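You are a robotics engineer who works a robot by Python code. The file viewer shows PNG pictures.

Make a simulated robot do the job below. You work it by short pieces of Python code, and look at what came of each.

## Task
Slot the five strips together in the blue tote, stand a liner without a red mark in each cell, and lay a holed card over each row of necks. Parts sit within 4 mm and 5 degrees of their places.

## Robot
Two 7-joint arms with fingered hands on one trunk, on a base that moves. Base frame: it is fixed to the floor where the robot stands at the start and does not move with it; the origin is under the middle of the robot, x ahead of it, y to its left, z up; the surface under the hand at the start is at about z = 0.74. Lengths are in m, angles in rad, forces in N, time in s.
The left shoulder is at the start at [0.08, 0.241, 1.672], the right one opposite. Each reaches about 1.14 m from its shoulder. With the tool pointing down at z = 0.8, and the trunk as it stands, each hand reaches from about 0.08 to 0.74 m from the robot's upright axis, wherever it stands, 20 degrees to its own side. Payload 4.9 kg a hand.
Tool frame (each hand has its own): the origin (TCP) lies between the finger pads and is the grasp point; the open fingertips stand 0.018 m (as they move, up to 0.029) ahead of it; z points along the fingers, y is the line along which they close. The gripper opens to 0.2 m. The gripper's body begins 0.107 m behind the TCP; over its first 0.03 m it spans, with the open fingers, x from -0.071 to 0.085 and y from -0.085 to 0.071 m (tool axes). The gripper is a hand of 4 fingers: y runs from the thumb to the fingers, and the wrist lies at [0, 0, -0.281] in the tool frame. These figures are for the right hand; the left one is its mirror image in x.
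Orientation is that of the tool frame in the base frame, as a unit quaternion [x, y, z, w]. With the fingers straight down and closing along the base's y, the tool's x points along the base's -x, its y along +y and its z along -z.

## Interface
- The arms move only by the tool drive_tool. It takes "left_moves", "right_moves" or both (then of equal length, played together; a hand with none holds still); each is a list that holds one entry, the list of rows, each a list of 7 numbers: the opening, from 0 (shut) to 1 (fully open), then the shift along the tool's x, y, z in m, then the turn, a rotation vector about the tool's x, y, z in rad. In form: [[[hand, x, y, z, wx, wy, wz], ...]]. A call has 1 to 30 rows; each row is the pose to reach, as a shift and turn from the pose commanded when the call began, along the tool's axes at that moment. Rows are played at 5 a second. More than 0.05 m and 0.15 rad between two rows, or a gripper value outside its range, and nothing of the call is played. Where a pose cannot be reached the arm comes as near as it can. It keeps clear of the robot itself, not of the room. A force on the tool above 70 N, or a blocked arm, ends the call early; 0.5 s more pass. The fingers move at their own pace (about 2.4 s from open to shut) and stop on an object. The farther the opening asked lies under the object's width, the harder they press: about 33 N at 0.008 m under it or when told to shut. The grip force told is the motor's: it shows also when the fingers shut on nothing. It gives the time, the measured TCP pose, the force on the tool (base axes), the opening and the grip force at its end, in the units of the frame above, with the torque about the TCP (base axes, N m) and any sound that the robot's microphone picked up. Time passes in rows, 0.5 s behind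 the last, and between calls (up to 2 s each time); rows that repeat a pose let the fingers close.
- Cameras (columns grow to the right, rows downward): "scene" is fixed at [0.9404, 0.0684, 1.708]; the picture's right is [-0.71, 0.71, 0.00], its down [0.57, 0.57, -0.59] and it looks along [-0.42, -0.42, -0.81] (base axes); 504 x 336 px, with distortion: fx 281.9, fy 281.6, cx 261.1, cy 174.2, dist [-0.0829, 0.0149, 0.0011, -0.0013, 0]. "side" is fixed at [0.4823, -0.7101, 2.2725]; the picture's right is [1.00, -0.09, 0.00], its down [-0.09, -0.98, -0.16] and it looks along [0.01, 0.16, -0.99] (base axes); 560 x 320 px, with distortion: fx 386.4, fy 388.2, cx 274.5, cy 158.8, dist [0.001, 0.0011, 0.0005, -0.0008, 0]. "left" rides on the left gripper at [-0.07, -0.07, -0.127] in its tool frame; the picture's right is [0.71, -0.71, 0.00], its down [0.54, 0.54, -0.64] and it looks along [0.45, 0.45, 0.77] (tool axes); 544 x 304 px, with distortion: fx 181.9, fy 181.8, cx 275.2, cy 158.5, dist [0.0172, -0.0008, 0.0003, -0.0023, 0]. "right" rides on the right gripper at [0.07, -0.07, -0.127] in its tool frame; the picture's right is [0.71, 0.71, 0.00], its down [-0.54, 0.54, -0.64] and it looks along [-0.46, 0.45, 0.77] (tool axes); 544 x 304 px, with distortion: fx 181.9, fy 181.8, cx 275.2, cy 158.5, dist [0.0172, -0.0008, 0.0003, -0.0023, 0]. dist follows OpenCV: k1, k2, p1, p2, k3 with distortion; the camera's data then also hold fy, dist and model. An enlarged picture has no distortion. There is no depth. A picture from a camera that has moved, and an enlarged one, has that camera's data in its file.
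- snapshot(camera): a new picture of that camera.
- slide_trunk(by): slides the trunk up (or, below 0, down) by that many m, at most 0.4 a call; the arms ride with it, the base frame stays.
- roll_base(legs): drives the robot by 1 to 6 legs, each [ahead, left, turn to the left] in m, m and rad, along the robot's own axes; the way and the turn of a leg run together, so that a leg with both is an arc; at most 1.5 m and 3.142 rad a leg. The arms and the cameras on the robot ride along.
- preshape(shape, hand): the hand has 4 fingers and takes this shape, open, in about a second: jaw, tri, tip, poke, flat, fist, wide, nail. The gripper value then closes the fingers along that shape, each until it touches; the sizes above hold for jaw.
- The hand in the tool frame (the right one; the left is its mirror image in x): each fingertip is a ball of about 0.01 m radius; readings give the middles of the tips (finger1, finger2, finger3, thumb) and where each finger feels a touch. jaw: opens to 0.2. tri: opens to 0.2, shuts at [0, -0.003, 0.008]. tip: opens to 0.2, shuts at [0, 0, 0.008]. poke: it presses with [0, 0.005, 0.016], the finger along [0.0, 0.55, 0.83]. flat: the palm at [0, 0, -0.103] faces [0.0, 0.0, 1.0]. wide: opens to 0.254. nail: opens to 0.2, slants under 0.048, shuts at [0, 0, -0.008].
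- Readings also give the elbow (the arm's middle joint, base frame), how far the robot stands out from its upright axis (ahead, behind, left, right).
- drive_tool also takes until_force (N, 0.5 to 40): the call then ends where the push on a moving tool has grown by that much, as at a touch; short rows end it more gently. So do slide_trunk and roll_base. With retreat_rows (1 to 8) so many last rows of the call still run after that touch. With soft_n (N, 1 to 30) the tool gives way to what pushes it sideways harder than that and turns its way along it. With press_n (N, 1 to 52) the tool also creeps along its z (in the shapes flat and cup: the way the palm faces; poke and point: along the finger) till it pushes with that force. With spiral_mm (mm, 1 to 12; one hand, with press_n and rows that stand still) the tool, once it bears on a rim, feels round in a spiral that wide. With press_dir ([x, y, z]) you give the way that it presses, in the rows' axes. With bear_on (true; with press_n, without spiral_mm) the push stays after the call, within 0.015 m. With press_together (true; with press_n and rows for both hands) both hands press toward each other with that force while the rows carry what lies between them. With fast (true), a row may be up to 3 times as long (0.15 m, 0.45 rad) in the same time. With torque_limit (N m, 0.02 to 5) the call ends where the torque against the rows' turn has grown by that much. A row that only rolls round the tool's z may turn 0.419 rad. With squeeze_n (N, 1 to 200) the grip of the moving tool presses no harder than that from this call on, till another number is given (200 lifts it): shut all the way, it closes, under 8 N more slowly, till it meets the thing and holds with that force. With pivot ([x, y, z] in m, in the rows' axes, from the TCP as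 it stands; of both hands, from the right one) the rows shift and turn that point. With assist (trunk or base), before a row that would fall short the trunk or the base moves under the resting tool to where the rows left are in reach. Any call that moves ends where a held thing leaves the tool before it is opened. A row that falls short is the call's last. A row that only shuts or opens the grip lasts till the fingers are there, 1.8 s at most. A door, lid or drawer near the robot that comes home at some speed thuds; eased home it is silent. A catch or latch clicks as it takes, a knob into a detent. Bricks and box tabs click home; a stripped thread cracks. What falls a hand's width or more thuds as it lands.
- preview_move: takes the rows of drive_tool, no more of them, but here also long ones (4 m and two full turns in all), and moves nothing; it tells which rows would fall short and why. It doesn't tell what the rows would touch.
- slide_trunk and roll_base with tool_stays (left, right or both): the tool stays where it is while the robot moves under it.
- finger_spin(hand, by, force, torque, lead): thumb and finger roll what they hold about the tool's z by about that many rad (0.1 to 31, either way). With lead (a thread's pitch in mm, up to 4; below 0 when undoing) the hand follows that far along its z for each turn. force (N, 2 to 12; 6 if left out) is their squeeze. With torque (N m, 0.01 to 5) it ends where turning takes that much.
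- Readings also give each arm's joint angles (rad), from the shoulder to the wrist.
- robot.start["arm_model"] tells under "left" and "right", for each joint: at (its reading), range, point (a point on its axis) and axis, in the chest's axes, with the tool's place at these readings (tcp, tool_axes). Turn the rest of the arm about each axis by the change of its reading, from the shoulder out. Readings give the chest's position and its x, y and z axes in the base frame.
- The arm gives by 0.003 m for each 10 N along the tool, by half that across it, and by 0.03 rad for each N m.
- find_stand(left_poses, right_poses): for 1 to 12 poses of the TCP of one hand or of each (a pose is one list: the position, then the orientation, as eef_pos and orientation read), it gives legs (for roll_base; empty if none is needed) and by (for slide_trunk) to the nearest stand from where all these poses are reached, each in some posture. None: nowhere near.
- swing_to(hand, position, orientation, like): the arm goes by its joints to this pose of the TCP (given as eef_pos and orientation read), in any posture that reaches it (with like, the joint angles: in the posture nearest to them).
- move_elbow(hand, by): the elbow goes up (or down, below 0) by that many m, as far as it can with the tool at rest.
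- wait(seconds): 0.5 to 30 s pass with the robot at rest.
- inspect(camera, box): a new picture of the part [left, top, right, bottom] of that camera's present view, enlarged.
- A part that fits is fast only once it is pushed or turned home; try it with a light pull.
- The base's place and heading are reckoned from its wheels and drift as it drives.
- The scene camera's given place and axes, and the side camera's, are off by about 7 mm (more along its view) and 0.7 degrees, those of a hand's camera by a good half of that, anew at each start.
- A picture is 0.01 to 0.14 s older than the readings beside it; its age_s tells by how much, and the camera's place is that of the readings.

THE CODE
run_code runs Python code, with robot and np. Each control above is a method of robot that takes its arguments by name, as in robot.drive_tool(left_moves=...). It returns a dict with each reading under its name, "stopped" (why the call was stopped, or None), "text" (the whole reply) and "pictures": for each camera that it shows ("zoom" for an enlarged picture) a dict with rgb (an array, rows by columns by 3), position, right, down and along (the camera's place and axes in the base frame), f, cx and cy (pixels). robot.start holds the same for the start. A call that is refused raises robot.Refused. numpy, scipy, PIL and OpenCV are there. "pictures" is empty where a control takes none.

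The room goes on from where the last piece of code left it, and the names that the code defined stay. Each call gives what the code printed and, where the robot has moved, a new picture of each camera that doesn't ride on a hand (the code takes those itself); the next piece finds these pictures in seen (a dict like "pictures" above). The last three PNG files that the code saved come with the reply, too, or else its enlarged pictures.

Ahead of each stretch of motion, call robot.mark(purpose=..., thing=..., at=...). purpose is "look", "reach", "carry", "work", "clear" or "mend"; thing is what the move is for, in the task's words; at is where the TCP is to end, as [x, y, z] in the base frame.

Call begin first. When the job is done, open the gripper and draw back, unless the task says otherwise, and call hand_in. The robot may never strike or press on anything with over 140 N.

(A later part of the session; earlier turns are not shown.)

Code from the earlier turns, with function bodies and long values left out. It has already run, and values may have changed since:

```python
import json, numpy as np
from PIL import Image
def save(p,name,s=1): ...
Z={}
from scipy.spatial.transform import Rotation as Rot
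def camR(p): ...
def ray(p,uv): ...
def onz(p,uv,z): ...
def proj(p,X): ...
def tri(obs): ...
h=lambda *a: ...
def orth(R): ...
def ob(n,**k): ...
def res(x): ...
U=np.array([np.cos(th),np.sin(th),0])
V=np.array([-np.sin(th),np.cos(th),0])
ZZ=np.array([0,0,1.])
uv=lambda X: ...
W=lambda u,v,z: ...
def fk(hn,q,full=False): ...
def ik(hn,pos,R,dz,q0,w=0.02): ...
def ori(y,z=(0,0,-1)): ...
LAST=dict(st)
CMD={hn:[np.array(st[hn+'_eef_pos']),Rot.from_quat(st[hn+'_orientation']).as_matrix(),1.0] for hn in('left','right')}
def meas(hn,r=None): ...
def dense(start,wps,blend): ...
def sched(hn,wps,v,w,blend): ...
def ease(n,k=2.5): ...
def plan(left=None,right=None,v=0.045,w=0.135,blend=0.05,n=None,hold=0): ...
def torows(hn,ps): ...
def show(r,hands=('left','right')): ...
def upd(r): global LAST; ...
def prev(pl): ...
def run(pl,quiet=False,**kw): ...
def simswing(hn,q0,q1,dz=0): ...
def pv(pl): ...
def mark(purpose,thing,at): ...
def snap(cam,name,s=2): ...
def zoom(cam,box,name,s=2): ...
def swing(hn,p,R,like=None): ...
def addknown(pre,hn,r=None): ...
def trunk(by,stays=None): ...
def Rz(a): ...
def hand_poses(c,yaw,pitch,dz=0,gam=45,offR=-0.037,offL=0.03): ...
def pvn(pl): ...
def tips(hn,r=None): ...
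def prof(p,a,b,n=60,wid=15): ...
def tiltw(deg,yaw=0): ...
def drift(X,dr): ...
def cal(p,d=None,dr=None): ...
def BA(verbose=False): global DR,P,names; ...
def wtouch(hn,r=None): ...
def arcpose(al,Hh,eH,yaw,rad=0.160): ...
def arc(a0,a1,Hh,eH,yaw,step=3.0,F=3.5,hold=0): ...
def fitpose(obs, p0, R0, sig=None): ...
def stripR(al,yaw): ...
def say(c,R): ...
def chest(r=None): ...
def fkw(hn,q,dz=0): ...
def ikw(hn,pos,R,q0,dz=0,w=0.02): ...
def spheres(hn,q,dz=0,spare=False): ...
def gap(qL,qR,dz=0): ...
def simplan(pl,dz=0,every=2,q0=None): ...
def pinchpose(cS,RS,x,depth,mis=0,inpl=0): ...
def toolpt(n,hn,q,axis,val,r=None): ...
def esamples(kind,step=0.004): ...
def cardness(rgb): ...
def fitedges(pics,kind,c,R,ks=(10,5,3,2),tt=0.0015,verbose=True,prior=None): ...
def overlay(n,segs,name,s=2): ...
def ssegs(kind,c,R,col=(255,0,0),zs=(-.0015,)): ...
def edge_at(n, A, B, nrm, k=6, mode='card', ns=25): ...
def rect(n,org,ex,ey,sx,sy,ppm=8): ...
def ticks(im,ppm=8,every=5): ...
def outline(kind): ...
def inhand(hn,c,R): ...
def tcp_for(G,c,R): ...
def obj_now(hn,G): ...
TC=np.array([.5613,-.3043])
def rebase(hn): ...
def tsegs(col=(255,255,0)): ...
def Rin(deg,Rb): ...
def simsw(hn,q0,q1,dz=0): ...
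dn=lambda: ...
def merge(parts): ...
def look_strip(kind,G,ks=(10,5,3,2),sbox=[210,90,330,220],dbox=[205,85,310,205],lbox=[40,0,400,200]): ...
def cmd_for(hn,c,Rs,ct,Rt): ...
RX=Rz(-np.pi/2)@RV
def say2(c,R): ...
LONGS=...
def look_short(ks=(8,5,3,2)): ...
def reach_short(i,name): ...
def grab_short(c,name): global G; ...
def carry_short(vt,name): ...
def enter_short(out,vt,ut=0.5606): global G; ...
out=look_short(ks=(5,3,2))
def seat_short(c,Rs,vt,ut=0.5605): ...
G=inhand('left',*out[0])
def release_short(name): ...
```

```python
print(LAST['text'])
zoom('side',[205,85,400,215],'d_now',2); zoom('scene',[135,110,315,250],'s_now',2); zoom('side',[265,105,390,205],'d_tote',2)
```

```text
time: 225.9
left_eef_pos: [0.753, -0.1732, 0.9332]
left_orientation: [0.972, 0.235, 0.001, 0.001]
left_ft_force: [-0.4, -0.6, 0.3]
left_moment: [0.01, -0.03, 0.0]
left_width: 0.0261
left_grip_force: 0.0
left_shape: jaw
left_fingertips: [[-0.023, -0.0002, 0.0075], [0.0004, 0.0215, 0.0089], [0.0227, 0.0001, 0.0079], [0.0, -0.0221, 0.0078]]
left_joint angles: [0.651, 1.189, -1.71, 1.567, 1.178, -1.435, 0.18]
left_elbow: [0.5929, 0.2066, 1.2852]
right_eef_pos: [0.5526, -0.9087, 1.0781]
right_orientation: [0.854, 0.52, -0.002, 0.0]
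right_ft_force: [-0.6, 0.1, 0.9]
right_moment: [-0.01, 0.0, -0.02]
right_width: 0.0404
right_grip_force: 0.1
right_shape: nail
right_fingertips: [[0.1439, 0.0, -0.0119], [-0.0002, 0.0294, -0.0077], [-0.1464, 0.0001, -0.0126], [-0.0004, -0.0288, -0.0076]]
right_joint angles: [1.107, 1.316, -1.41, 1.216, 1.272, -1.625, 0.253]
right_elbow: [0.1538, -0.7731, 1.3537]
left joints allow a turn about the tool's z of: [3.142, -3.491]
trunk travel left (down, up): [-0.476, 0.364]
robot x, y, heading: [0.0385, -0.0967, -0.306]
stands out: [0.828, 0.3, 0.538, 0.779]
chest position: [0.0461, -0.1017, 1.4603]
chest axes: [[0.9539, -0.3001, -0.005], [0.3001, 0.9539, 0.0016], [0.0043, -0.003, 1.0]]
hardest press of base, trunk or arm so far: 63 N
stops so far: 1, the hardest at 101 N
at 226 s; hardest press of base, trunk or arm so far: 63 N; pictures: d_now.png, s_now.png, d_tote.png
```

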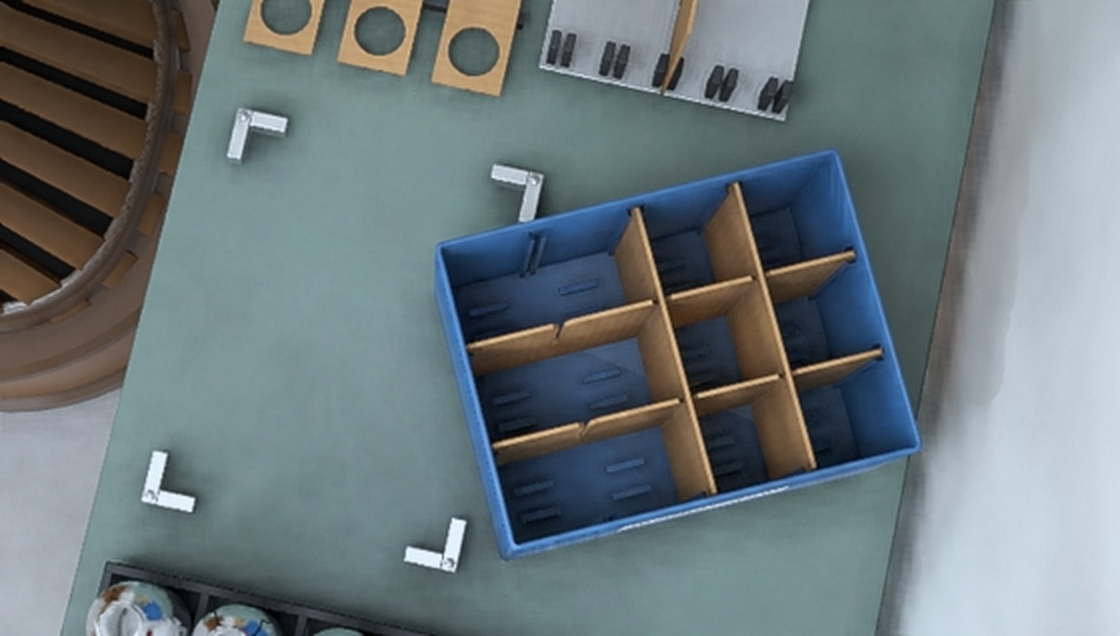

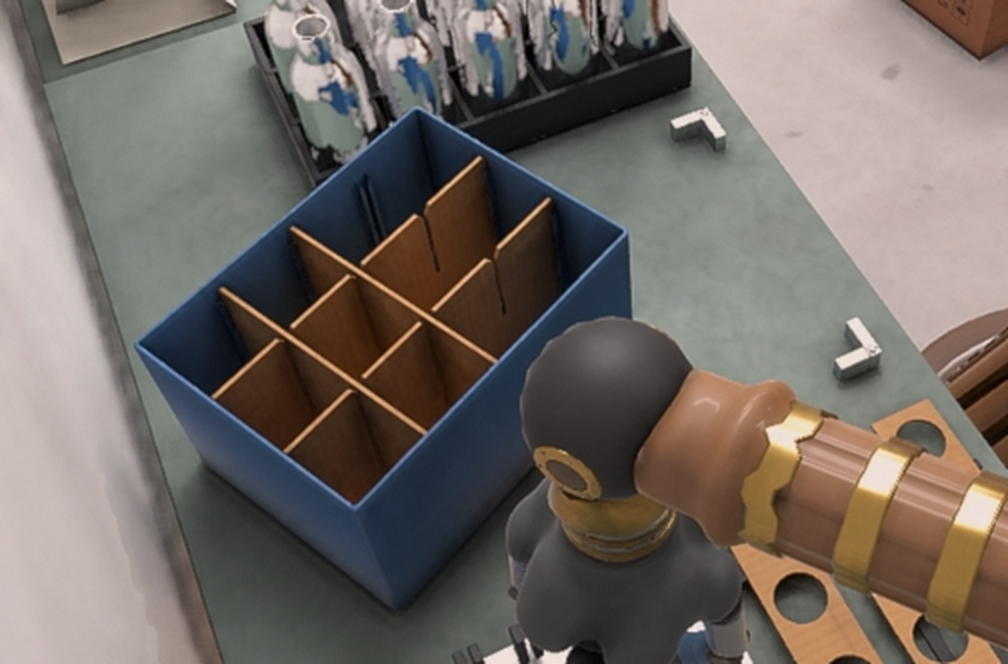

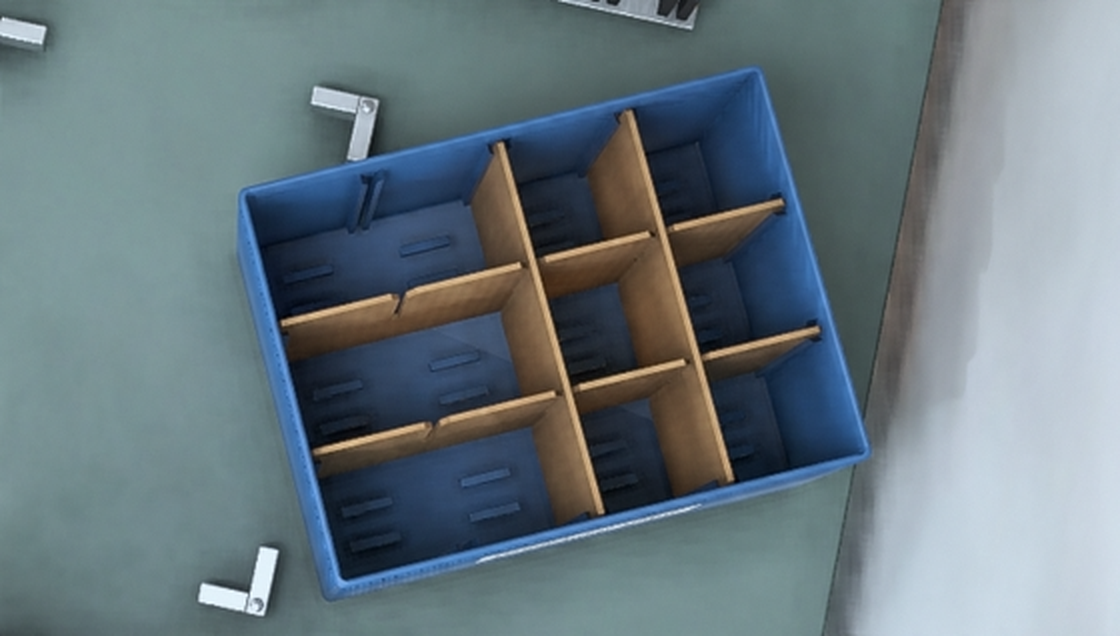

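```python
# outer rim corners (2x pixel) in d_tote and s_now
obs_d=[(239,190),(762,66),(871,456),(328,601)]
obs_s=[(632,231),(356,512),(134,346),(417,104)]
for a,b in zip(obs_d,obs_s):
    print(uv(onz(cal(Z['d_tote']),h(*a),0.914)),uv(onz(cal(Z['s_now']),h(*b),0.914)))
for nm,box in (('b1',[228,102,256,122]),('b2',[280,114,308,134]),('b3',[210,174,238,194]),('b4',[264,186,292,206])):
    zoom('side',box,nm,0)
im=np.vstack([np.hstack([Z['b1']['rgb'],Z['b2']['rgb']]),np.hstack([Z['b3']['rgb'],Z['b4']['rgb']])]); Image.fromarray(im).save('brk.png'); print(im.shape)
for nm,box in (('c1',[285,170,315,195]),('c2',[252,124,282,149])):
    zoom('scene',box,nm,0)
im=np.hstack([Z['c1']['rgb'],Z['c2']['rgb']]); Image.fromarray(im).save('brk2.png'); print(im.shape)
```

```text
[ 0.6215 -0.2465  0.914 ] [ 0.6203 -0.2471  0.914 ]
[ 0.896  -0.1111  0.914 ] [ 0.8944 -0.1114  0.914 ]
[ 0.997  -0.3165  0.914 ] [ 0.9968 -0.3157  0.914 ]
[ 0.7195 -0.4609  0.914 ] [ 0.7232 -0.4546  0.914 ]
(636, 1120, 3)
(332, 1008, 3)
at 226 s; hardest press of base, trunk or arm so far: 63 N; pictures: brk.png, brk2.png
```

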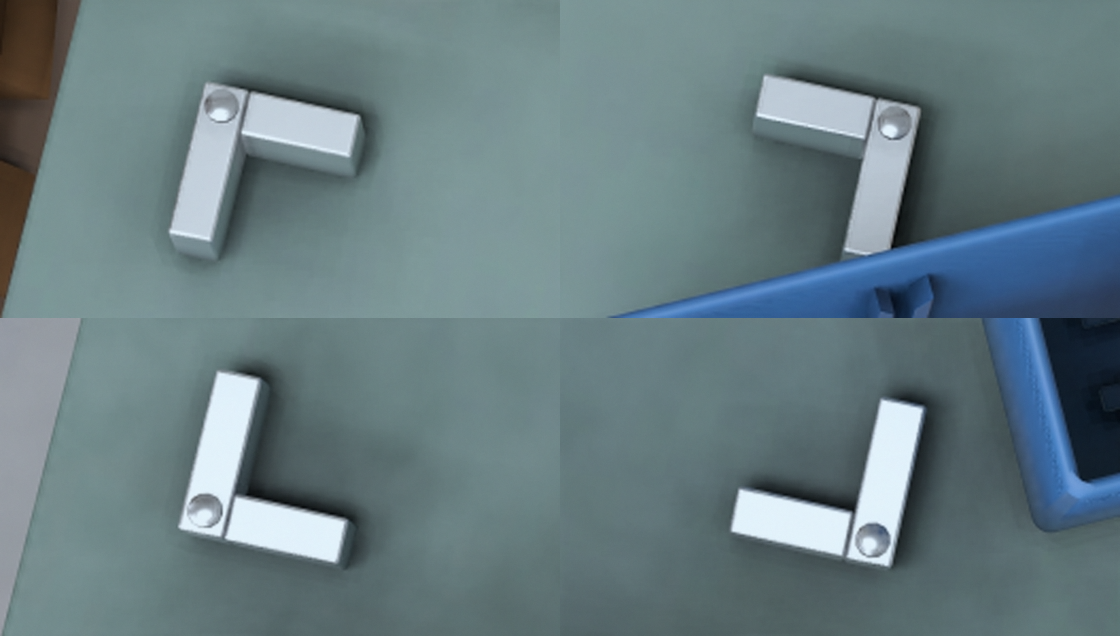

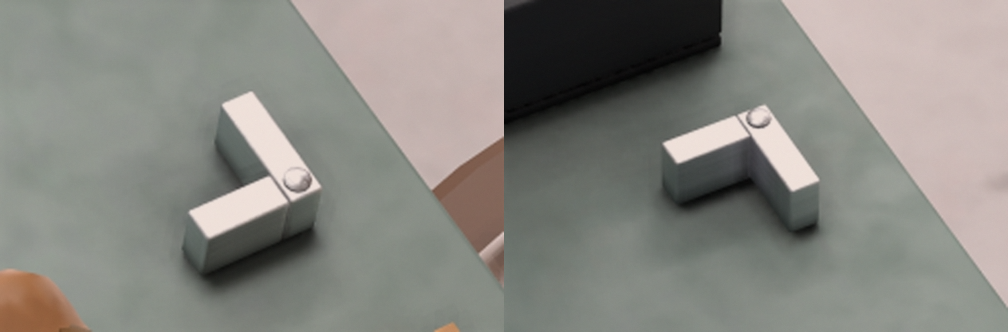

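```python
X1,e1=tri([(cal(Z['b1']),(242,133)),(cal(Z['c1']),(269,175))]); X3,e3=tri([(cal(Z['b3']),(236,494-318)),(cal(Z['c2']),(750-504,134))])
print(uv(X1),e1,uv(X3),e3)
zb=0.7596
for n,px in (('b1',(242,133)),('b2',(867-560,140)),('b3',(236,494-318)),('b4',(853-560,513-318))):
    print(n,uv(onz(cal(Z[n]),px,zb)))
# fit tote pose (planar) from outer rim corners
P4=np.array([uv(onz(cal(Z['s_now']),h(*b),0.914))[:2] for b in obs_s]); Q4=np.array([uv(onz(cal(Z['d_tote']),h(*a),0.914))[:2] for a in obs_d]); Q4[3]=P4[3]
P4=(P4+Q4)/2; tc=P4.mean(0); e_long=(P4[0]-P4[1])+(P4[3]-P4[2]); e_sh=(P4[0]-P4[3])+(P4[1]-P4[2])
print(tc,np.linalg.norm(e_long)/2,np.linalg.norm(e_sh)/2,np.degrees(np.arctan2(e_long[1],e_long[0]))%360-90,np.degrees(np.arctan2(e_sh[1],e_sh[0])))
def tote_segs(c,Rt,col=(255,255,0)):
    S_=[]
    for z,m in ((0.1744,0.0),(0.1744,0.003),(0,0.003)):
        cs=[c+Rt@np.array([a*(.1125+m),b*(.150+m),z]) for a,b in((1,1),(1,-1),(-1,-1),(-1,1))]; S_+=[(cs[i],cs[(i+1)%4],col if z else (255,0,0)) for i in range(4)]
    return S_
RT0=np.array([U,V,ZZ]).T
tyaw=116.2; cT=W(tc[0],tc[1],0.7396); RT=Rz(np.radians(tyaw))@RT0
for n in ('d_tote','s_now'): overlay(n,tote_segs(cT,RT),n)
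```

```text
[ 0.4455 -0.1502  0.7607] [0.00027539400956189906, 0.00027539400956216604] [ 0.4446 -0.4593  0.7607] [3.6938434223847963e-05, 3.693843422400781e-05]
b1 [ 0.4456 -0.1501  0.7596]
b2 [ 0.6782 -0.1504  0.7596]
b3 [ 0.4445 -0.4592  0.7596]
b4 [ 0.6772 -0.4599  0.7596]
[ 0.8091 -0.2822] 0.3063382178439953 0.23017996721907258 116.57293161283317 116.29764471382067
at 226 s; hardest press of base, trunk or arm so far: 63 N; pictures: d_tote.png, s_now.png
```

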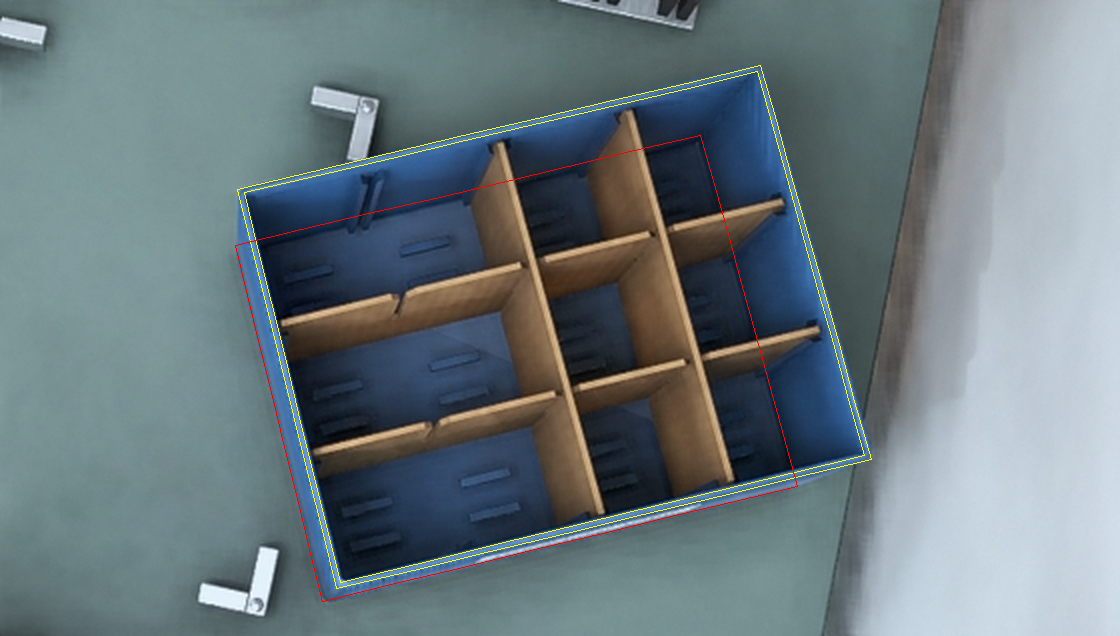

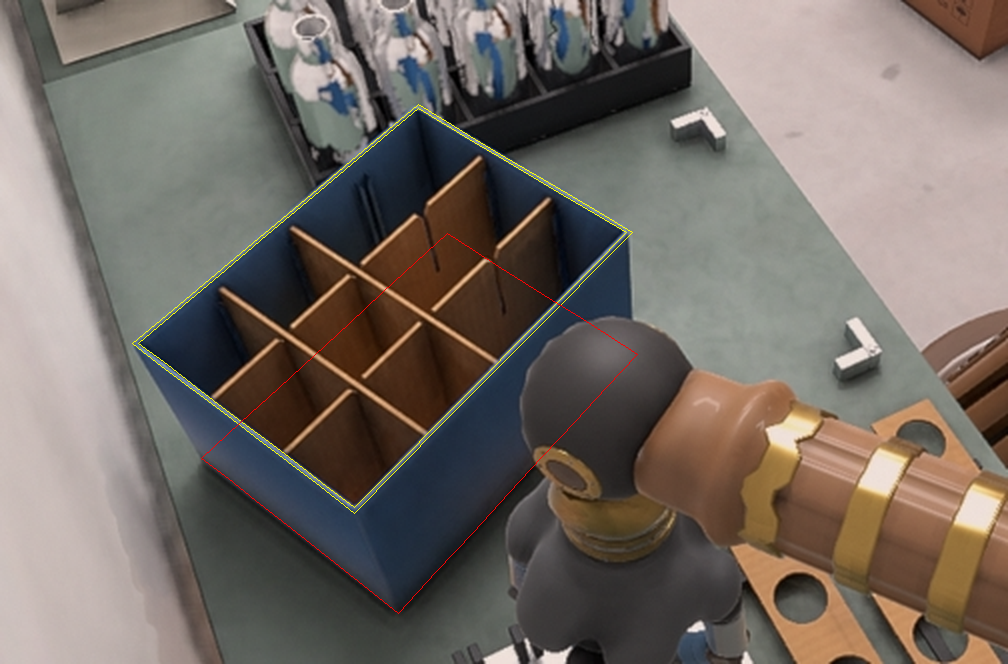

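```python
tyaw=116.4; cT=W(0.8091,-0.2822,0.7396); RT=Rz(np.radians(tyaw))@RT0
cE=W(0.5614,-0.3049,0.7396); RE=Rz(np.radians(-0.15))@RT0
print([j['range'] for j in robot.start['arm_model']['left']['joints']] if 'joints' in robot.start['arm_model']['left'] else robot.start['arm_model']['left'])
def handR(hn,camdeg):
    # tool down, camera toward camdeg (table frame)
    R=ori(U); cam=R@np.array([-.07 if hn=='left' else .07,-.07,0]); a=np.degrees(np.arctan2(cam@V,cam@U))
    return Rz(np.radians(camdeg-a))@R
LOC={'left':np.array([0.114,0.0375,0.1744-0.017+0.0075]),'right':np.array([-0.114,-0.0375,0.1744-0.017+0.0075])}
def tpath(s,z=0.035):
    return cT+(cE-cT)*s+z*ZZ, tyaw+(-0.15-tyaw)*s
for hn in ('left','right'):
    for k in (0,90,180,270):
        p,R=meas(hn); c,y=tpath(0); Rt=Rz(np.radians(y))@RT0; R1=handR(hn,y+k)
        ang=Rot.from_matrix(R1@R.T).as_rotvec()[2]
        for an in (ang,ang-np.sign(ang)*2*np.pi):
            if abs(an)>4: continue
            q=np.array(LAST[hn+'_joint angles']); es=[]
            for s in np.linspace(0,1,10): q,e=ikw(hn,p+(c+Rt@LOC[hn]-p)*s,Rz(an*s)@R,q,0); es.append(e)
            qs=q.copy()
            for s in np.linspace(0,1,12):
                c2,y2=tpath(s); q,e=ikw(hn,c2+Rz(np.radians(y2))@RT0@LOC[hn],handR(hn,y2+k),q,0); es.append(e)
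            print(hn,k,'turn',round(np.degrees(an)),'start',qs.round(2),'end',q.round(2),'err',round(max(es),3))
```

```text
{'at': [-0.66462, 0.35762, 0.16022, 1.65579, -0.06056, -2.00678, 2.05949], 'range': [[-1.8675, 1.8675], [-1.15192, 2.16421], [-2.56563, 2.56563], [0.03491, 2.56563], [-2.86234, 2.86234], [-2.00713, 2.00713], [-3.00197, 3.00197]], 'point': [[0.0765, 0.2459, 0.1099], [0.0767, 0.2456, -0.0004], [0.114, 0.2162, -0.1259], [0.235, 0.1295, -0.4043], [0.3549, 0.0629, -0.3854], [0.5792, -0.056, -0.2656], [0.5794, -0.0563, -0.3356]], 'axis': [[-0.002, 0.0028, 1.0], [-0.6168, -0.7872, 0.001], [-0.2774, 0.2185, 0.9356], [-0.4913, -0.8691, 0.0573], [-0.7991, 0.4236, -0.4266], [-0.4694, -0.883, 0.0025], [-0.0029, 0.0044, 1.0]], 'slides': [False, False, False, False, False, False, False], 'tcp': [0.58, -0.0572, -0.5463], 'tool_axes': [[-1.0, 0.0, -0.0029], [0.0, 1.0, -0.0044], [0.0029, -0.0044, -1.0]]}
left 0 turn -63 start [ 0.14  1.25 -1.71  1.37  1.27 -1.38 -0.61] end [-0.02  1.34 -1.83  1.37  1.38 -1.28 -2.49] err 0.0
left 90 turn 27 start [ 0.14  1.13 -1.55  1.37  1.12 -1.5   0.92] end [ 0.    1.26 -1.73  1.37  1.29 -1.36 -0.94] err 0.0
left 180 turn 117 start [ 0.12  0.97 -1.33  1.37  0.93 -1.65  2.4 ] end [ 0.01  1.15 -1.59  1.37  1.16 -1.48  0.59] err 0.0
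left 270 turn -153 start [ 0.12  1.33 -1.81  1.37  1.37 -1.29 -2.16] end [-0.23  1.83 -2.56  1.75  1.03 -0.5  -2.99] err 0.824
left 270 turn 207 start [-1.08  0.73  0.88  1.37 -0.57 -1.84  2.99] end [-0.96  0.61  0.44  1.37 -0.27 -1.92  1.29] err 0.001
right 0 turn -9 start [ 0.6   1.15 -1.45  1.07  1.14 -1.47  0.79] end [ 1.85  0.6  -2.14  2.42  0.56 -2.    2.99] err 0.005
right 90 turn 81 start [ 0.61  1.21 -1.58  1.08  1.25 -1.4  -0.75] end [ 1.72  0.74 -2.11  2.42  0.66 -1.9   1.57] err 0.0
right 180 turn 171 start [ 0.61  1.26 -1.66  1.08  1.34 -1.34 -2.31] end [ 1.61  0.86 -2.1   2.42  0.74 -1.81  0.12] err 0.0
right 180 turn -189 start [-0.4   0.95  1.05  1.08 -0.78 -1.65  2.99] end [-0.45  1.78  2.56  2.52 -0.71 -1.04  2.99] err 0.638
right 270 turn -99 start [ 0.59  1.06 -1.28  1.07  0.99 -1.55  2.31] end [ 1.63 -0.79 -1.04  2.42 -0.69 -1.86  2.94] err 0.272
at 226 s; hardest press of base, trunk or arm so far: 63 N; pictures: none, as the robot has not moved
```

```python
KK={'left':0,'right':180}
def hold_pose(hn,c,y): return c+Rz(np.radians(y))@RT0@LOC[hn], handR(hn,y+KK[hn])
pA,RA=hold_pose('left',cT,tyaw); pB,RB_=hold_pose('right',cT,tyaw); print(uv(pA),uv(pB))
pr,Rr=CMD['right'][:2]; pl_,Rl=CMD['left'][:2]
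Rmid=Rz(np.radians(95))@Rr
plan1=plan(left=[(pl_+0.07*ZZ,Rl,0.14),(pA+0.09*ZZ,RA,0.15),(pA+0.04*ZZ,RA,0.15)],
           right=[(W(0.85,-0.53,1.07),Rmid,0.4),(pB+0.10*ZZ,RB_,0.15),(pB+0.04*ZZ,RB_,0.15)],blend=0.03)
print(len(plan1['left'])); q=simplan(plan1,every=4); print(pvn(plan1))
plan2={hn:[[*hold_pose(hn,*tpath(s)),0] for s in np.linspace(0,1,13)] for hn in ('left','right')}
simplan(plan2,every=2,q0=q);
```

```text
[ 0.7248 -0.1968  0.9045] [ 0.8934 -0.3676  0.9045]
26
0  l q=[ 0.64  1.19 -1.7   1.55  1.19 -1.44  0.18] e=0.000 el=[0.51 0.38 1.29] r q=[ 1.1   1.31 -1.41  1.2   1.28 -1.62  0.2 ] e=0.000 el=[ 0.39 -0.69  1.35] gap 0.352
4  l q=[ 0.62  1.26 -1.65  1.62  1.25 -1.51  0.18] e=0.000 el=[0.52 0.38 1.32] r q=[ 1.06  1.32 -1.45  1.25  1.3  -1.6  -0.19] e=0.000 el=[ 0.4  -0.68  1.36] gap 0.352
8  l q=[ 0.53  1.27 -1.66  1.61  1.26 -1.5   0.02] e=0.000 el=[0.54 0.34 1.32] r q=[ 1.    1.34 -1.49  1.28  1.32 -1.58 -0.62] e=0.000 el=[ 0.42 -0.66  1.36] gap 0.352
12  l q=[ 0.43  1.28 -1.66  1.58  1.27 -1.48 -0.14] e=0.000 el=[0.56 0.3  1.33] r q=[ 0.93  1.35 -1.52  1.29  1.34 -1.56 -1.06] e=0.000 el=[ 0.45 -0.64  1.36] gap 0.316
16  l q=[ 0.32  1.29 -1.67  1.54  1.29 -1.47 -0.31] e=0.000 el=[0.57 0.26 1.33] r q=[ 0.83  1.34 -1.56  1.27  1.35 -1.51 -1.5 ] e=0.000 el=[ 0.48 -0.61  1.36] gap 0.208
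20  l q=[ 0.2   1.3  -1.66  1.47  1.3  -1.45 -0.5 ] e=0.000 el=[0.58 0.21 1.33] r q=[ 0.72  1.33 -1.59  1.22  1.36 -1.47 -1.96] e=0.000 el=[ 0.51 -0.58  1.35] gap 0.112
24  l q=[ 0.14  1.25 -1.7   1.38  1.27 -1.39 -0.6 ] e=0.000 el=[0.58 0.18 1.31] r q=[ 0.62  1.27 -1.64  1.1   1.33 -1.37 -2.3 ] e=0.000 el=[ 0.52 -0.53  1.33] gap 0.07
25  l q=[ 0.14  1.25 -1.7   1.38  1.27 -1.39 -0.61] e=0.000 el=[0.57 0.18 1.31] r q=[ 0.61  1.26 -1.65  1.09  1.33 -1.36 -2.31] e=0.000 el=[ 0.52 -0.53  1.32] gap 0.07
every row is in reach
0  l q=[ 0.13  1.24 -1.7   1.37  1.27 -1.38 -0.61] e=0.000 el=[0.57 0.18 1.31] r q=[ 0.61  1.26 -1.65  1.08  1.33 -1.35 -2.31] e=0.000 el=[ 0.52 -0.53  1.32] gap 0.07
2  l q=[ 0.18  1.26 -1.75  1.44  1.28 -1.36 -0.92] e=0.000 el=[0.57 0.2  1.32] r q=[ 0.82  1.22 -1.68  1.39  1.24 -1.4  -1.86] e=0.000 el=[ 0.47 -0.6   1.3 ] gap 0.07
4  l q=[ 0.2   1.29 -1.78  1.46  1.3  -1.34 -1.25] e=0.000 el=[0.58 0.21 1.33] r q=[ 1.02  1.17 -1.72  1.67  1.15 -1.47 -1.43] e=0.000 el=[ 0.4  -0.65  1.28] gap 0.07
6  l q=[ 0.18  1.3  -1.8   1.45  1.32 -1.32 -1.58] e=0.000 el=[0.58 0.2  1.33] r q=[ 1.19  1.1  -1.77  1.91  1.06 -1.55 -1.03] e=0.000 el=[ 0.34 -0.67  1.25] gap 0.07
8  l q=[ 0.13  1.32 -1.81  1.42  1.35 -1.3  -1.9 ] e=0.000 el=[0.58 0.18 1.34] r q=[ 1.36  1.02 -1.85  2.11  0.96 -1.64 -0.64] e=0.000 el=[ 0.27 -0.68  1.22] gap 0.07
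10  l q=[ 0.07  1.33 -1.82  1.39  1.36 -1.29 -2.21] e=0.000 el=[0.58 0.15 1.34] r q=[ 1.51  0.92 -1.96  2.29  0.84 -1.74 -0.27] e=0.000 el=[ 0.21 -0.66  1.18] gap 0.07
12  l q=[-0.02  1.34 -1.82  1.37  1.38 -1.28 -2.49] e=0.000 el=[0.58 0.12 1.34] r q=[ 1.64  0.83 -2.1   2.42  0.72 -1.83  0.09] e=0.000 el=[ 0.17 -0.64  1.14] gap 0.07
at 226 s; hardest press of base, trunk or arm so far: 63 N; pictures: scene, side
```

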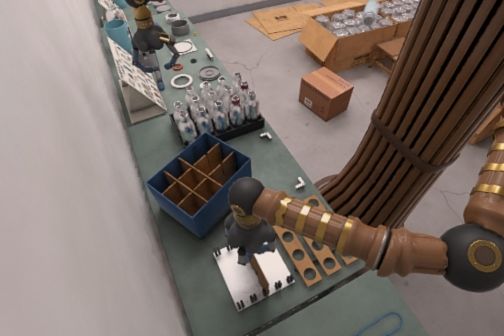

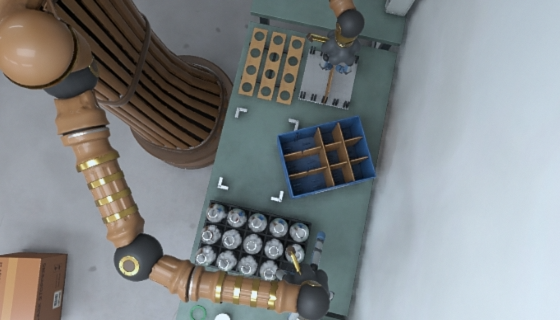

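```python
mark('mend','blue tote',pA)
r=upd(robot.preshape(shape='jaw',hand='right')); CMD['right'][2]=1.0; print(r['stopped'],r['right_width'])
plan1=plan(left=[(pl_+0.07*ZZ,Rl,0.14),(pA+0.09*ZZ,RA,0.15),(pA+0.04*ZZ,RA,0.15)],
           right=[(W(0.85,-0.53,1.07),Rmid,0.4),(pB+0.10*ZZ,RB_,0.15),(pB+0.04*ZZ,RB_,0.15)],blend=0.03,w=0.145)
r=run(plan1)
snap('left','l_now',0); snap('right','r_now',0)
for n in ('l_now','r_now'): overlay(n,tote_segs(cT,RT),n)
```

```text
None 0.1876
t 232.1 stopped None chest z 1.4581
  left uvz [ 0.7228 -0.1981  0.9471] err [-0.002  -0.0013  0.0026] rot [ 0.006  -0.0021  0.0035] F [-0.1  0.5 -0.6] M [-0.03 -0.01  0.02] w 0.0299 g 0.1 
     q [0.147, 1.251, -1.695, 1.412, 1.262, -1.405, -0.581] elbow [0.5709 0.1809 1.3116]
  right uvz [ 0.8948 -0.3683  0.9434] err [ 0.0015 -0.0006 -0.0011] rot [-0.0028  0.0029  0.0035] F [-0.1 -0.3  0.3] M [-0.    0.04 -0.04] w 0.0278 g 0.1 
     q [0.611, 1.26, -1.635, 1.101, 1.312, -1.375, -2.293] elbow [ 0.5202 -0.53    1.3218]
  | left joints allow a turn about the tool's z of: [2.443, -4.189]
  | right joints allow a turn about the tool's z of: [5.585, -0.698]
  | hardest press of base, trunk or arm so far: 63 N
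  | stops so far: 1, the hardest at 101 N
at 232 s; hardest press of base, trunk or arm so far: 63 N; pictures: scene, side, l_now.png, r_now.png
```

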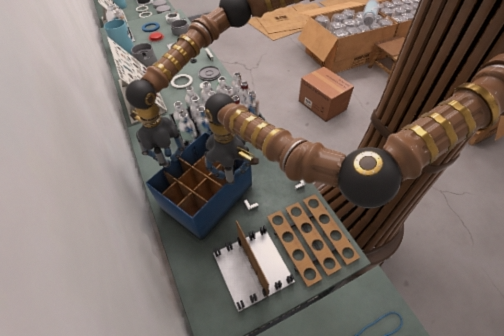

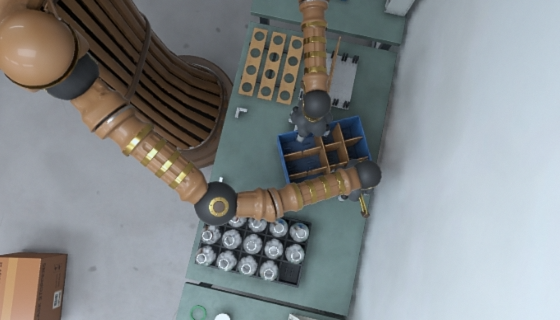

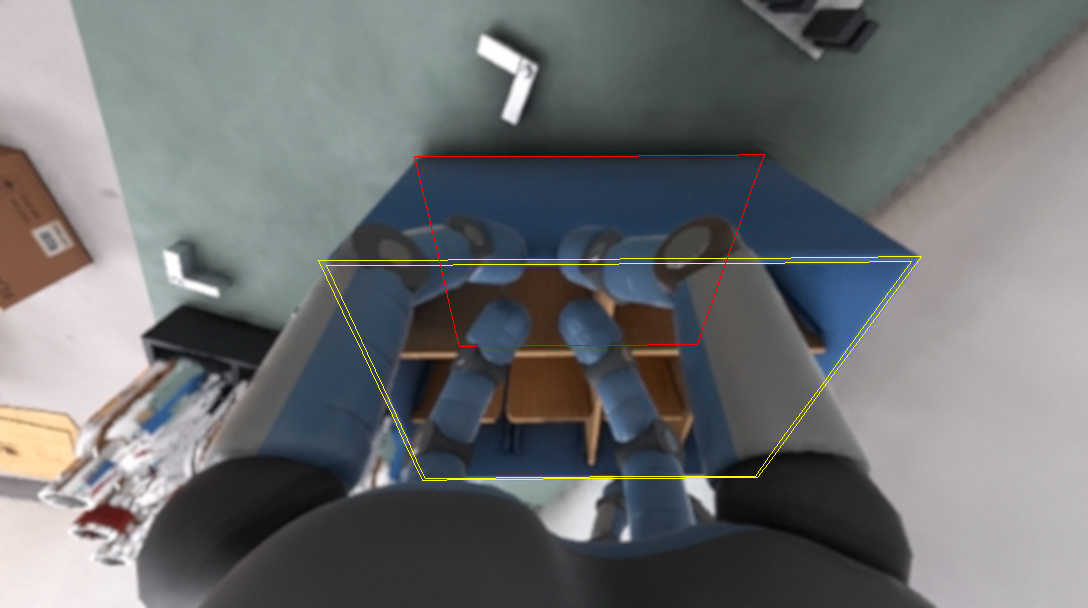

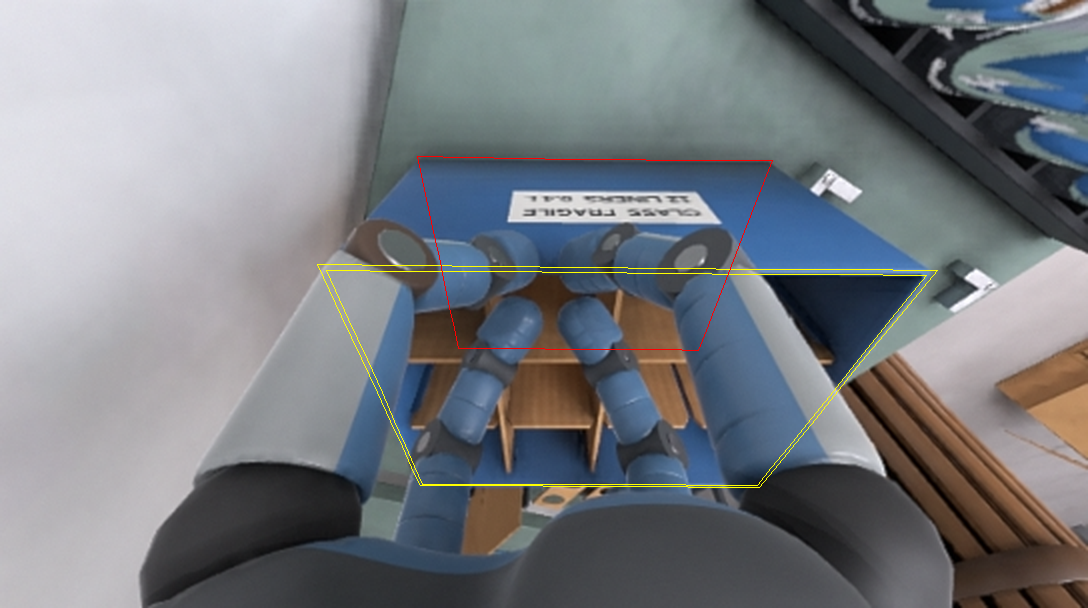

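```python
tg={}
for hn,(pt,Rt) in (('left',(pA,RA)),('right',(pB,RB_))):
    p,R=meas(hn); tg[hn]=(pt+CMD[hn][0]-p, CMD[hn][1]@R.T@Rt)
pl=plan(**{hn:[(tg[hn][0]+0.03*ZZ,tg[hn][1],0.135),(*tg[hn],0.135)] for hn in tg},v=0.01,blend=0.004)
r=run(pl,until_force=4)
if not r['stopped']:
    r=run({hn:[[*CMD[hn][:2],0.0]]*2 for hn in tg},squeeze_n=28)
    for hn in tg: wtouch(hn); print(uv(r[hn+'_ft_force']))
snap('left','l_now',0); snap('right','r_now',0)
for n in ('l_now','r_now'): overlay(n,tote_segs(cT,RT),n)
```

```text
t 234.8 stopped stopped in row 7 (right hand): the force on the tool changed by as much as was asked; the commanded pose now lies on the row's line, as far along as the tool got chest z 1.4558
  left uvz [ 0.7285 -0.1954  0.905 ] err [0. 0. 0.] rot [0. 0. 0.] F [-0.6 -0.5  0.7] M [-0.02 -0.03 -0.07] w 0.0288 g 0.0 
     q [0.141, 1.21, -1.724, 1.358, 1.23, -1.346, -0.62] elbow [0.5648 0.1805 1.2938]
  right uvz [ 0.8921 -0.3658  0.9058] err [0. 0. 0.] rot [0. 0. 0.] F [1.  0.1 0.5] M [-0.    0.04 -0.03] w 0.0273 g 0.0 
     q [0.599, 1.223, -1.656, 1.052, 1.306, -1.323, -2.316] elbow [ 0.5183 -0.5215  1.3012]
  | left_touch: [-, -, [0.0439, -0.0045, 0.0001], -]
  | right_touch: [-, [0.0047, 0.0472, -0.0001], -, -]
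  | left joints allow a turn about the tool's z of: [2.443, -4.014]
  | right joints allow a turn about the tool's z of: [5.585, -0.698]
  | hardest press of base, trunk or arm so far: 63 N
  | stops so far: 1, the hardest at 101 N
  | stopped in row 7 (right hand): the force on the tool changed by as much as was asked; the commanded pose now lies on the row's line, as far along as the tool got
at 235 s; hardest press of base, trunk or arm so far: 63 N; pictures: scene, side, l_now.png, r_now.png
```

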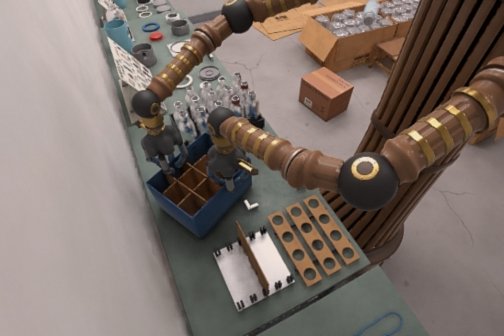

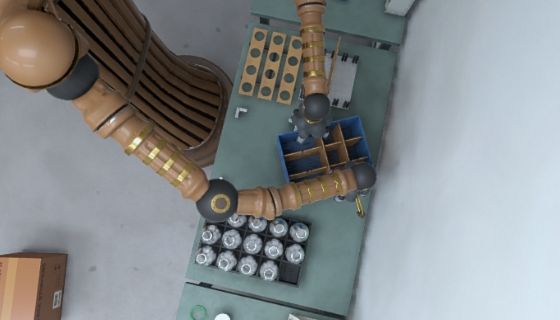

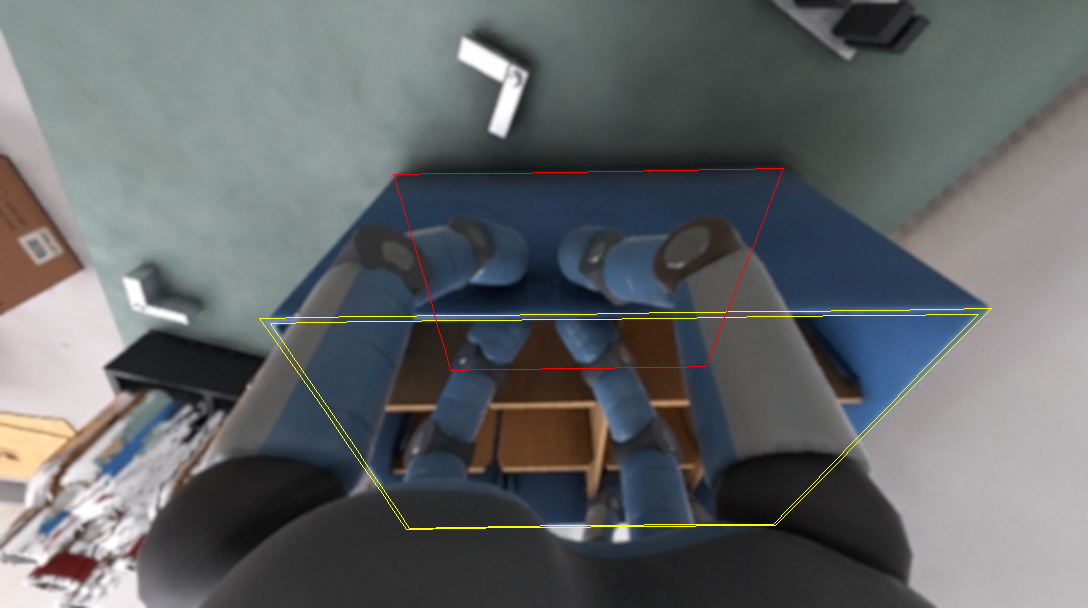

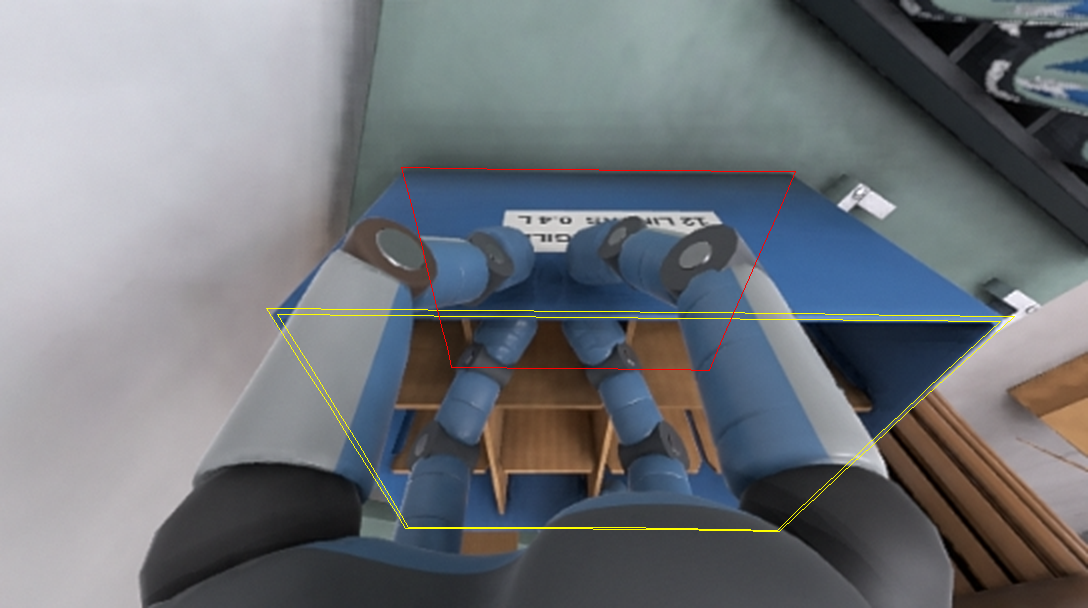

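```python
ay=RT[:,1]; ax=RT[:,0]
dl=ay*0.003+ax*0.0003; dr=-ay*0.002-ax*0.0008
r=run({'left':[[CMD['left'][0]+dl*k,CMD['left'][1],o] for k,o in ((0.7,0.09),(1,0.0),(1,0.0))],'right':[[CMD['right'][0]+dr*k,CMD['right'][1],o] for k,o in ((0.7,0.09),(1,0.0),(1,0.0))]},squeeze_n=28)
for hn in tg: wtouch(hn); print(hn,RT.T@(meas(hn)[0]-cT))
zoom('scene',[135,110,315,250],'s_now',0); overlay('s_now',tote_segs(cT,RT),'s_now')
```

```text
t 237.0 stopped None chest z 1.4549
  left uvz [ 0.7239 -0.1961  0.9053] err [-0.0018  0.0003  0.0003] rot [0.002  0.002  0.0019] F [ 0.5 -0.2 -1.7] M [ 0.01 -0.02  0.02] w 0.0095 g 20.2 
     q [0.141, 1.206, -1.724, 1.365, 1.227, -1.347, -0.611] elbow [0.5634 0.1794 1.2913]
  right uvz [ 0.8936 -0.3664  0.9049] err [-0.0006 -0.0007 -0.0009] rot [-0.0028  0.     -0.    ] F [ 1.5 -0.5 -1.2] M [ 0.01 -0.01  0.03] w 0.0221 g 27.9 
     q [0.602, 1.223, -1.658, 1.059, 1.302, -1.323, -2.313] elbow [ 0.516  -0.5233  1.3023]
  | left_touch: [[-0.0071, 0.0013, 0.0056], [-0.0008, 0.006, 0.0069], [0.007, -0.0002, 0.007], [0.0026, -0.0077, 0.0072]]
  | right_touch: [[0.0063, 0.003, 0.0034], [0.0014, 0.0056, 0.0028], [-0.0053, -0.0014, 0.0026], [-0.0036, -0.0079, 0.0036]]
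  | left joints allow a turn about the tool's z of: [2.269, -4.014]
  | right joints allow a turn about the tool's z of: [5.585, -0.698]
  | hardest press of base, trunk or arm so far: 63 N
  | stops so far: 1, the hardest at 101 N
   f 0 touch world [ 0.7168 -0.1951  0.8997] rel [ 0.0028 -0.0034  0.0001]
   f 1 touch world [ 0.7212 -0.2016  0.8984] rel [-0.0009  0.0049 -0.0006]
   f 2 touch world [ 0.7306 -0.1982  0.8983] rel [-0.0039  0.0022  0.0001]
   f 3 touch world [ 0.7289 -0.1897  0.8981] rel [ 0.0011 -0.0058 -0.0004]
left [0.115  0.0381 0.1657]
   f 0 touch world [ 0.8888 -0.3714  0.9015] rel [-0.0029  0.0061 -0.0005]
   f 1 touch world [ 0.8878 -0.3659  0.9021] rel [ 0.0047 -0.004   0.0004]
   f 2 touch world [ 0.8966 -0.3618  0.9023] rel [ 0.0007 -0.006   0.0001]
   f 3 touch world [ 0.9022 -0.3654  0.9013] rel [-0.003   0.0053  0.0002]
right [-0.1129 -0.0383  0.1653]
at 237 s; hardest press of base, trunk or arm so far: 63 N; pictures: scene, side, s_now.png
```

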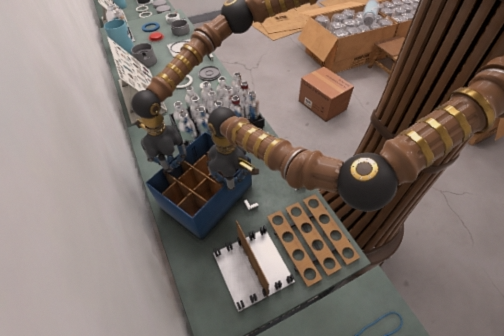

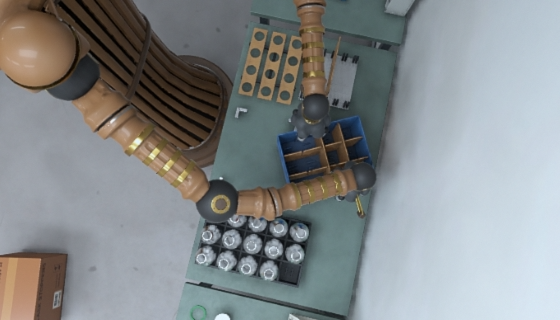

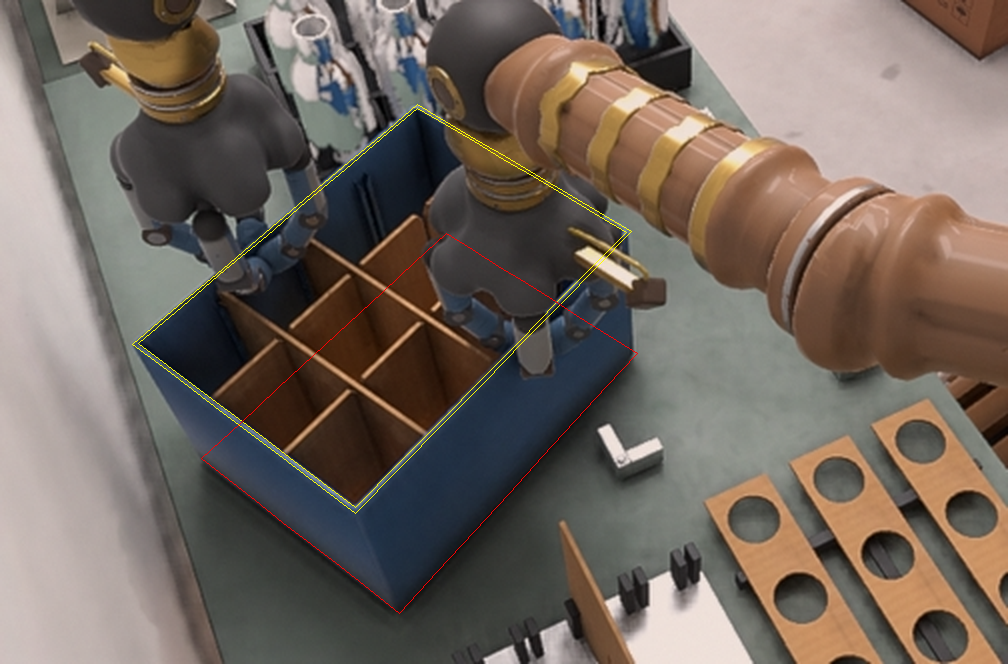

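```python
mark('mend','blue tote',hold_pose('left',cE,-0.15)[0])
pl=plan(**{hn:[(CMD[hn][0]+0.042*ZZ,CMD[hn][1],0)] for hn in tg},v=0.012)
r=run(pl); 
for hn in tg: wtouch(hn)
zoom('scene',[135,110,315,250],'s_now',0); snap('left','l_now',0); snap('right','r_now',0)
for n in ('s_now','l_now','r_now'): overlay(n,tote_segs(cT+0.041*ZZ,RT),n)
```

```text
t 239.5 stopped None chest z 1.455
  left uvz [ 0.7235 -0.197   0.9472] err [-0.0021 -0.0006  0.0002] rot [0.     0.002  0.0019] F [ 0.1  0.8 -5.1] M [-0.01  0.01  0.  ] w 0.0105 g 27.8 
     q [0.161, 1.244, -1.686, 1.428, 1.248, -1.407, -0.588] elbow [0.5718 0.1896 1.3098]
  right uvz [ 0.8938 -0.3657  0.9468] err [-0.0004 -0.     -0.001 ] rot [-0.0028  0.     -0.    ] F [-0.4  0.3 -5.4] M [-0.02  0.02  0.02] w 0.022 g 27.9 
     q [0.628, 1.262, -1.627, 1.131, 1.311, -1.384, -2.285] elbow [ 0.5177 -0.5382  1.3202]
  | left_touch: [[-0.0058, 0.0023, 0.0061], [-0.0005, 0.0055, 0.0075], [0.0071, -0.0006, 0.0076], [0.0037, -0.0065, 0.0058]]
  | right_touch: [[0.0067, 0.0017, 0.0036], [0.0012, 0.006, 0.0031], [-0.0058, -0.0003, 0.0028], [-0.0026, -0.0078, 0.0039]]
  | left joints allow a turn about the tool's z of: [2.443, -4.189]
  | right joints allow a turn about the tool's z of: [5.585, -0.698]
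  | hardest press of base, trunk or arm so far: 63 N
  | stops so far: 1, the hardest at 101 N
   f 0 touch world [ 0.7174 -0.1974  0.9411] rel [ 0.0037 -0.0047 -0.0003]
   f 1 touch world [ 0.7214 -0.2021  0.9397] rel [-0.0004  0.0053 -0.0012]
   f 2 touch world [ 0.7305 -0.1988  0.9397] rel [-0.0037  0.0024 -0.0001]
   f 3 touch world [ 0.7292 -0.1921  0.9414] rel [ 0.0017 -0.0064  0.0004]
   f 0 touch world [ 0.8901 -0.3715  0.9432] rel [-0.0011  0.0045 -0.0013]
   f 1 touch world [ 0.8877 -0.3649  0.9437] rel [ 0.0044 -0.0037  0.0001]
   f 2 touch world [ 0.8959 -0.3602  0.944 ] rel [-0.0002 -0.0052 -0.0001]
   f 3 touch world [ 0.902  -0.3656  0.9429] rel [-0.0034  0.0044 -0.0001]
at 239 s; hardest press of base, trunk or arm so far: 63 N; pictures: scene, side, s_now.png, l_now.png, r_now.png
```

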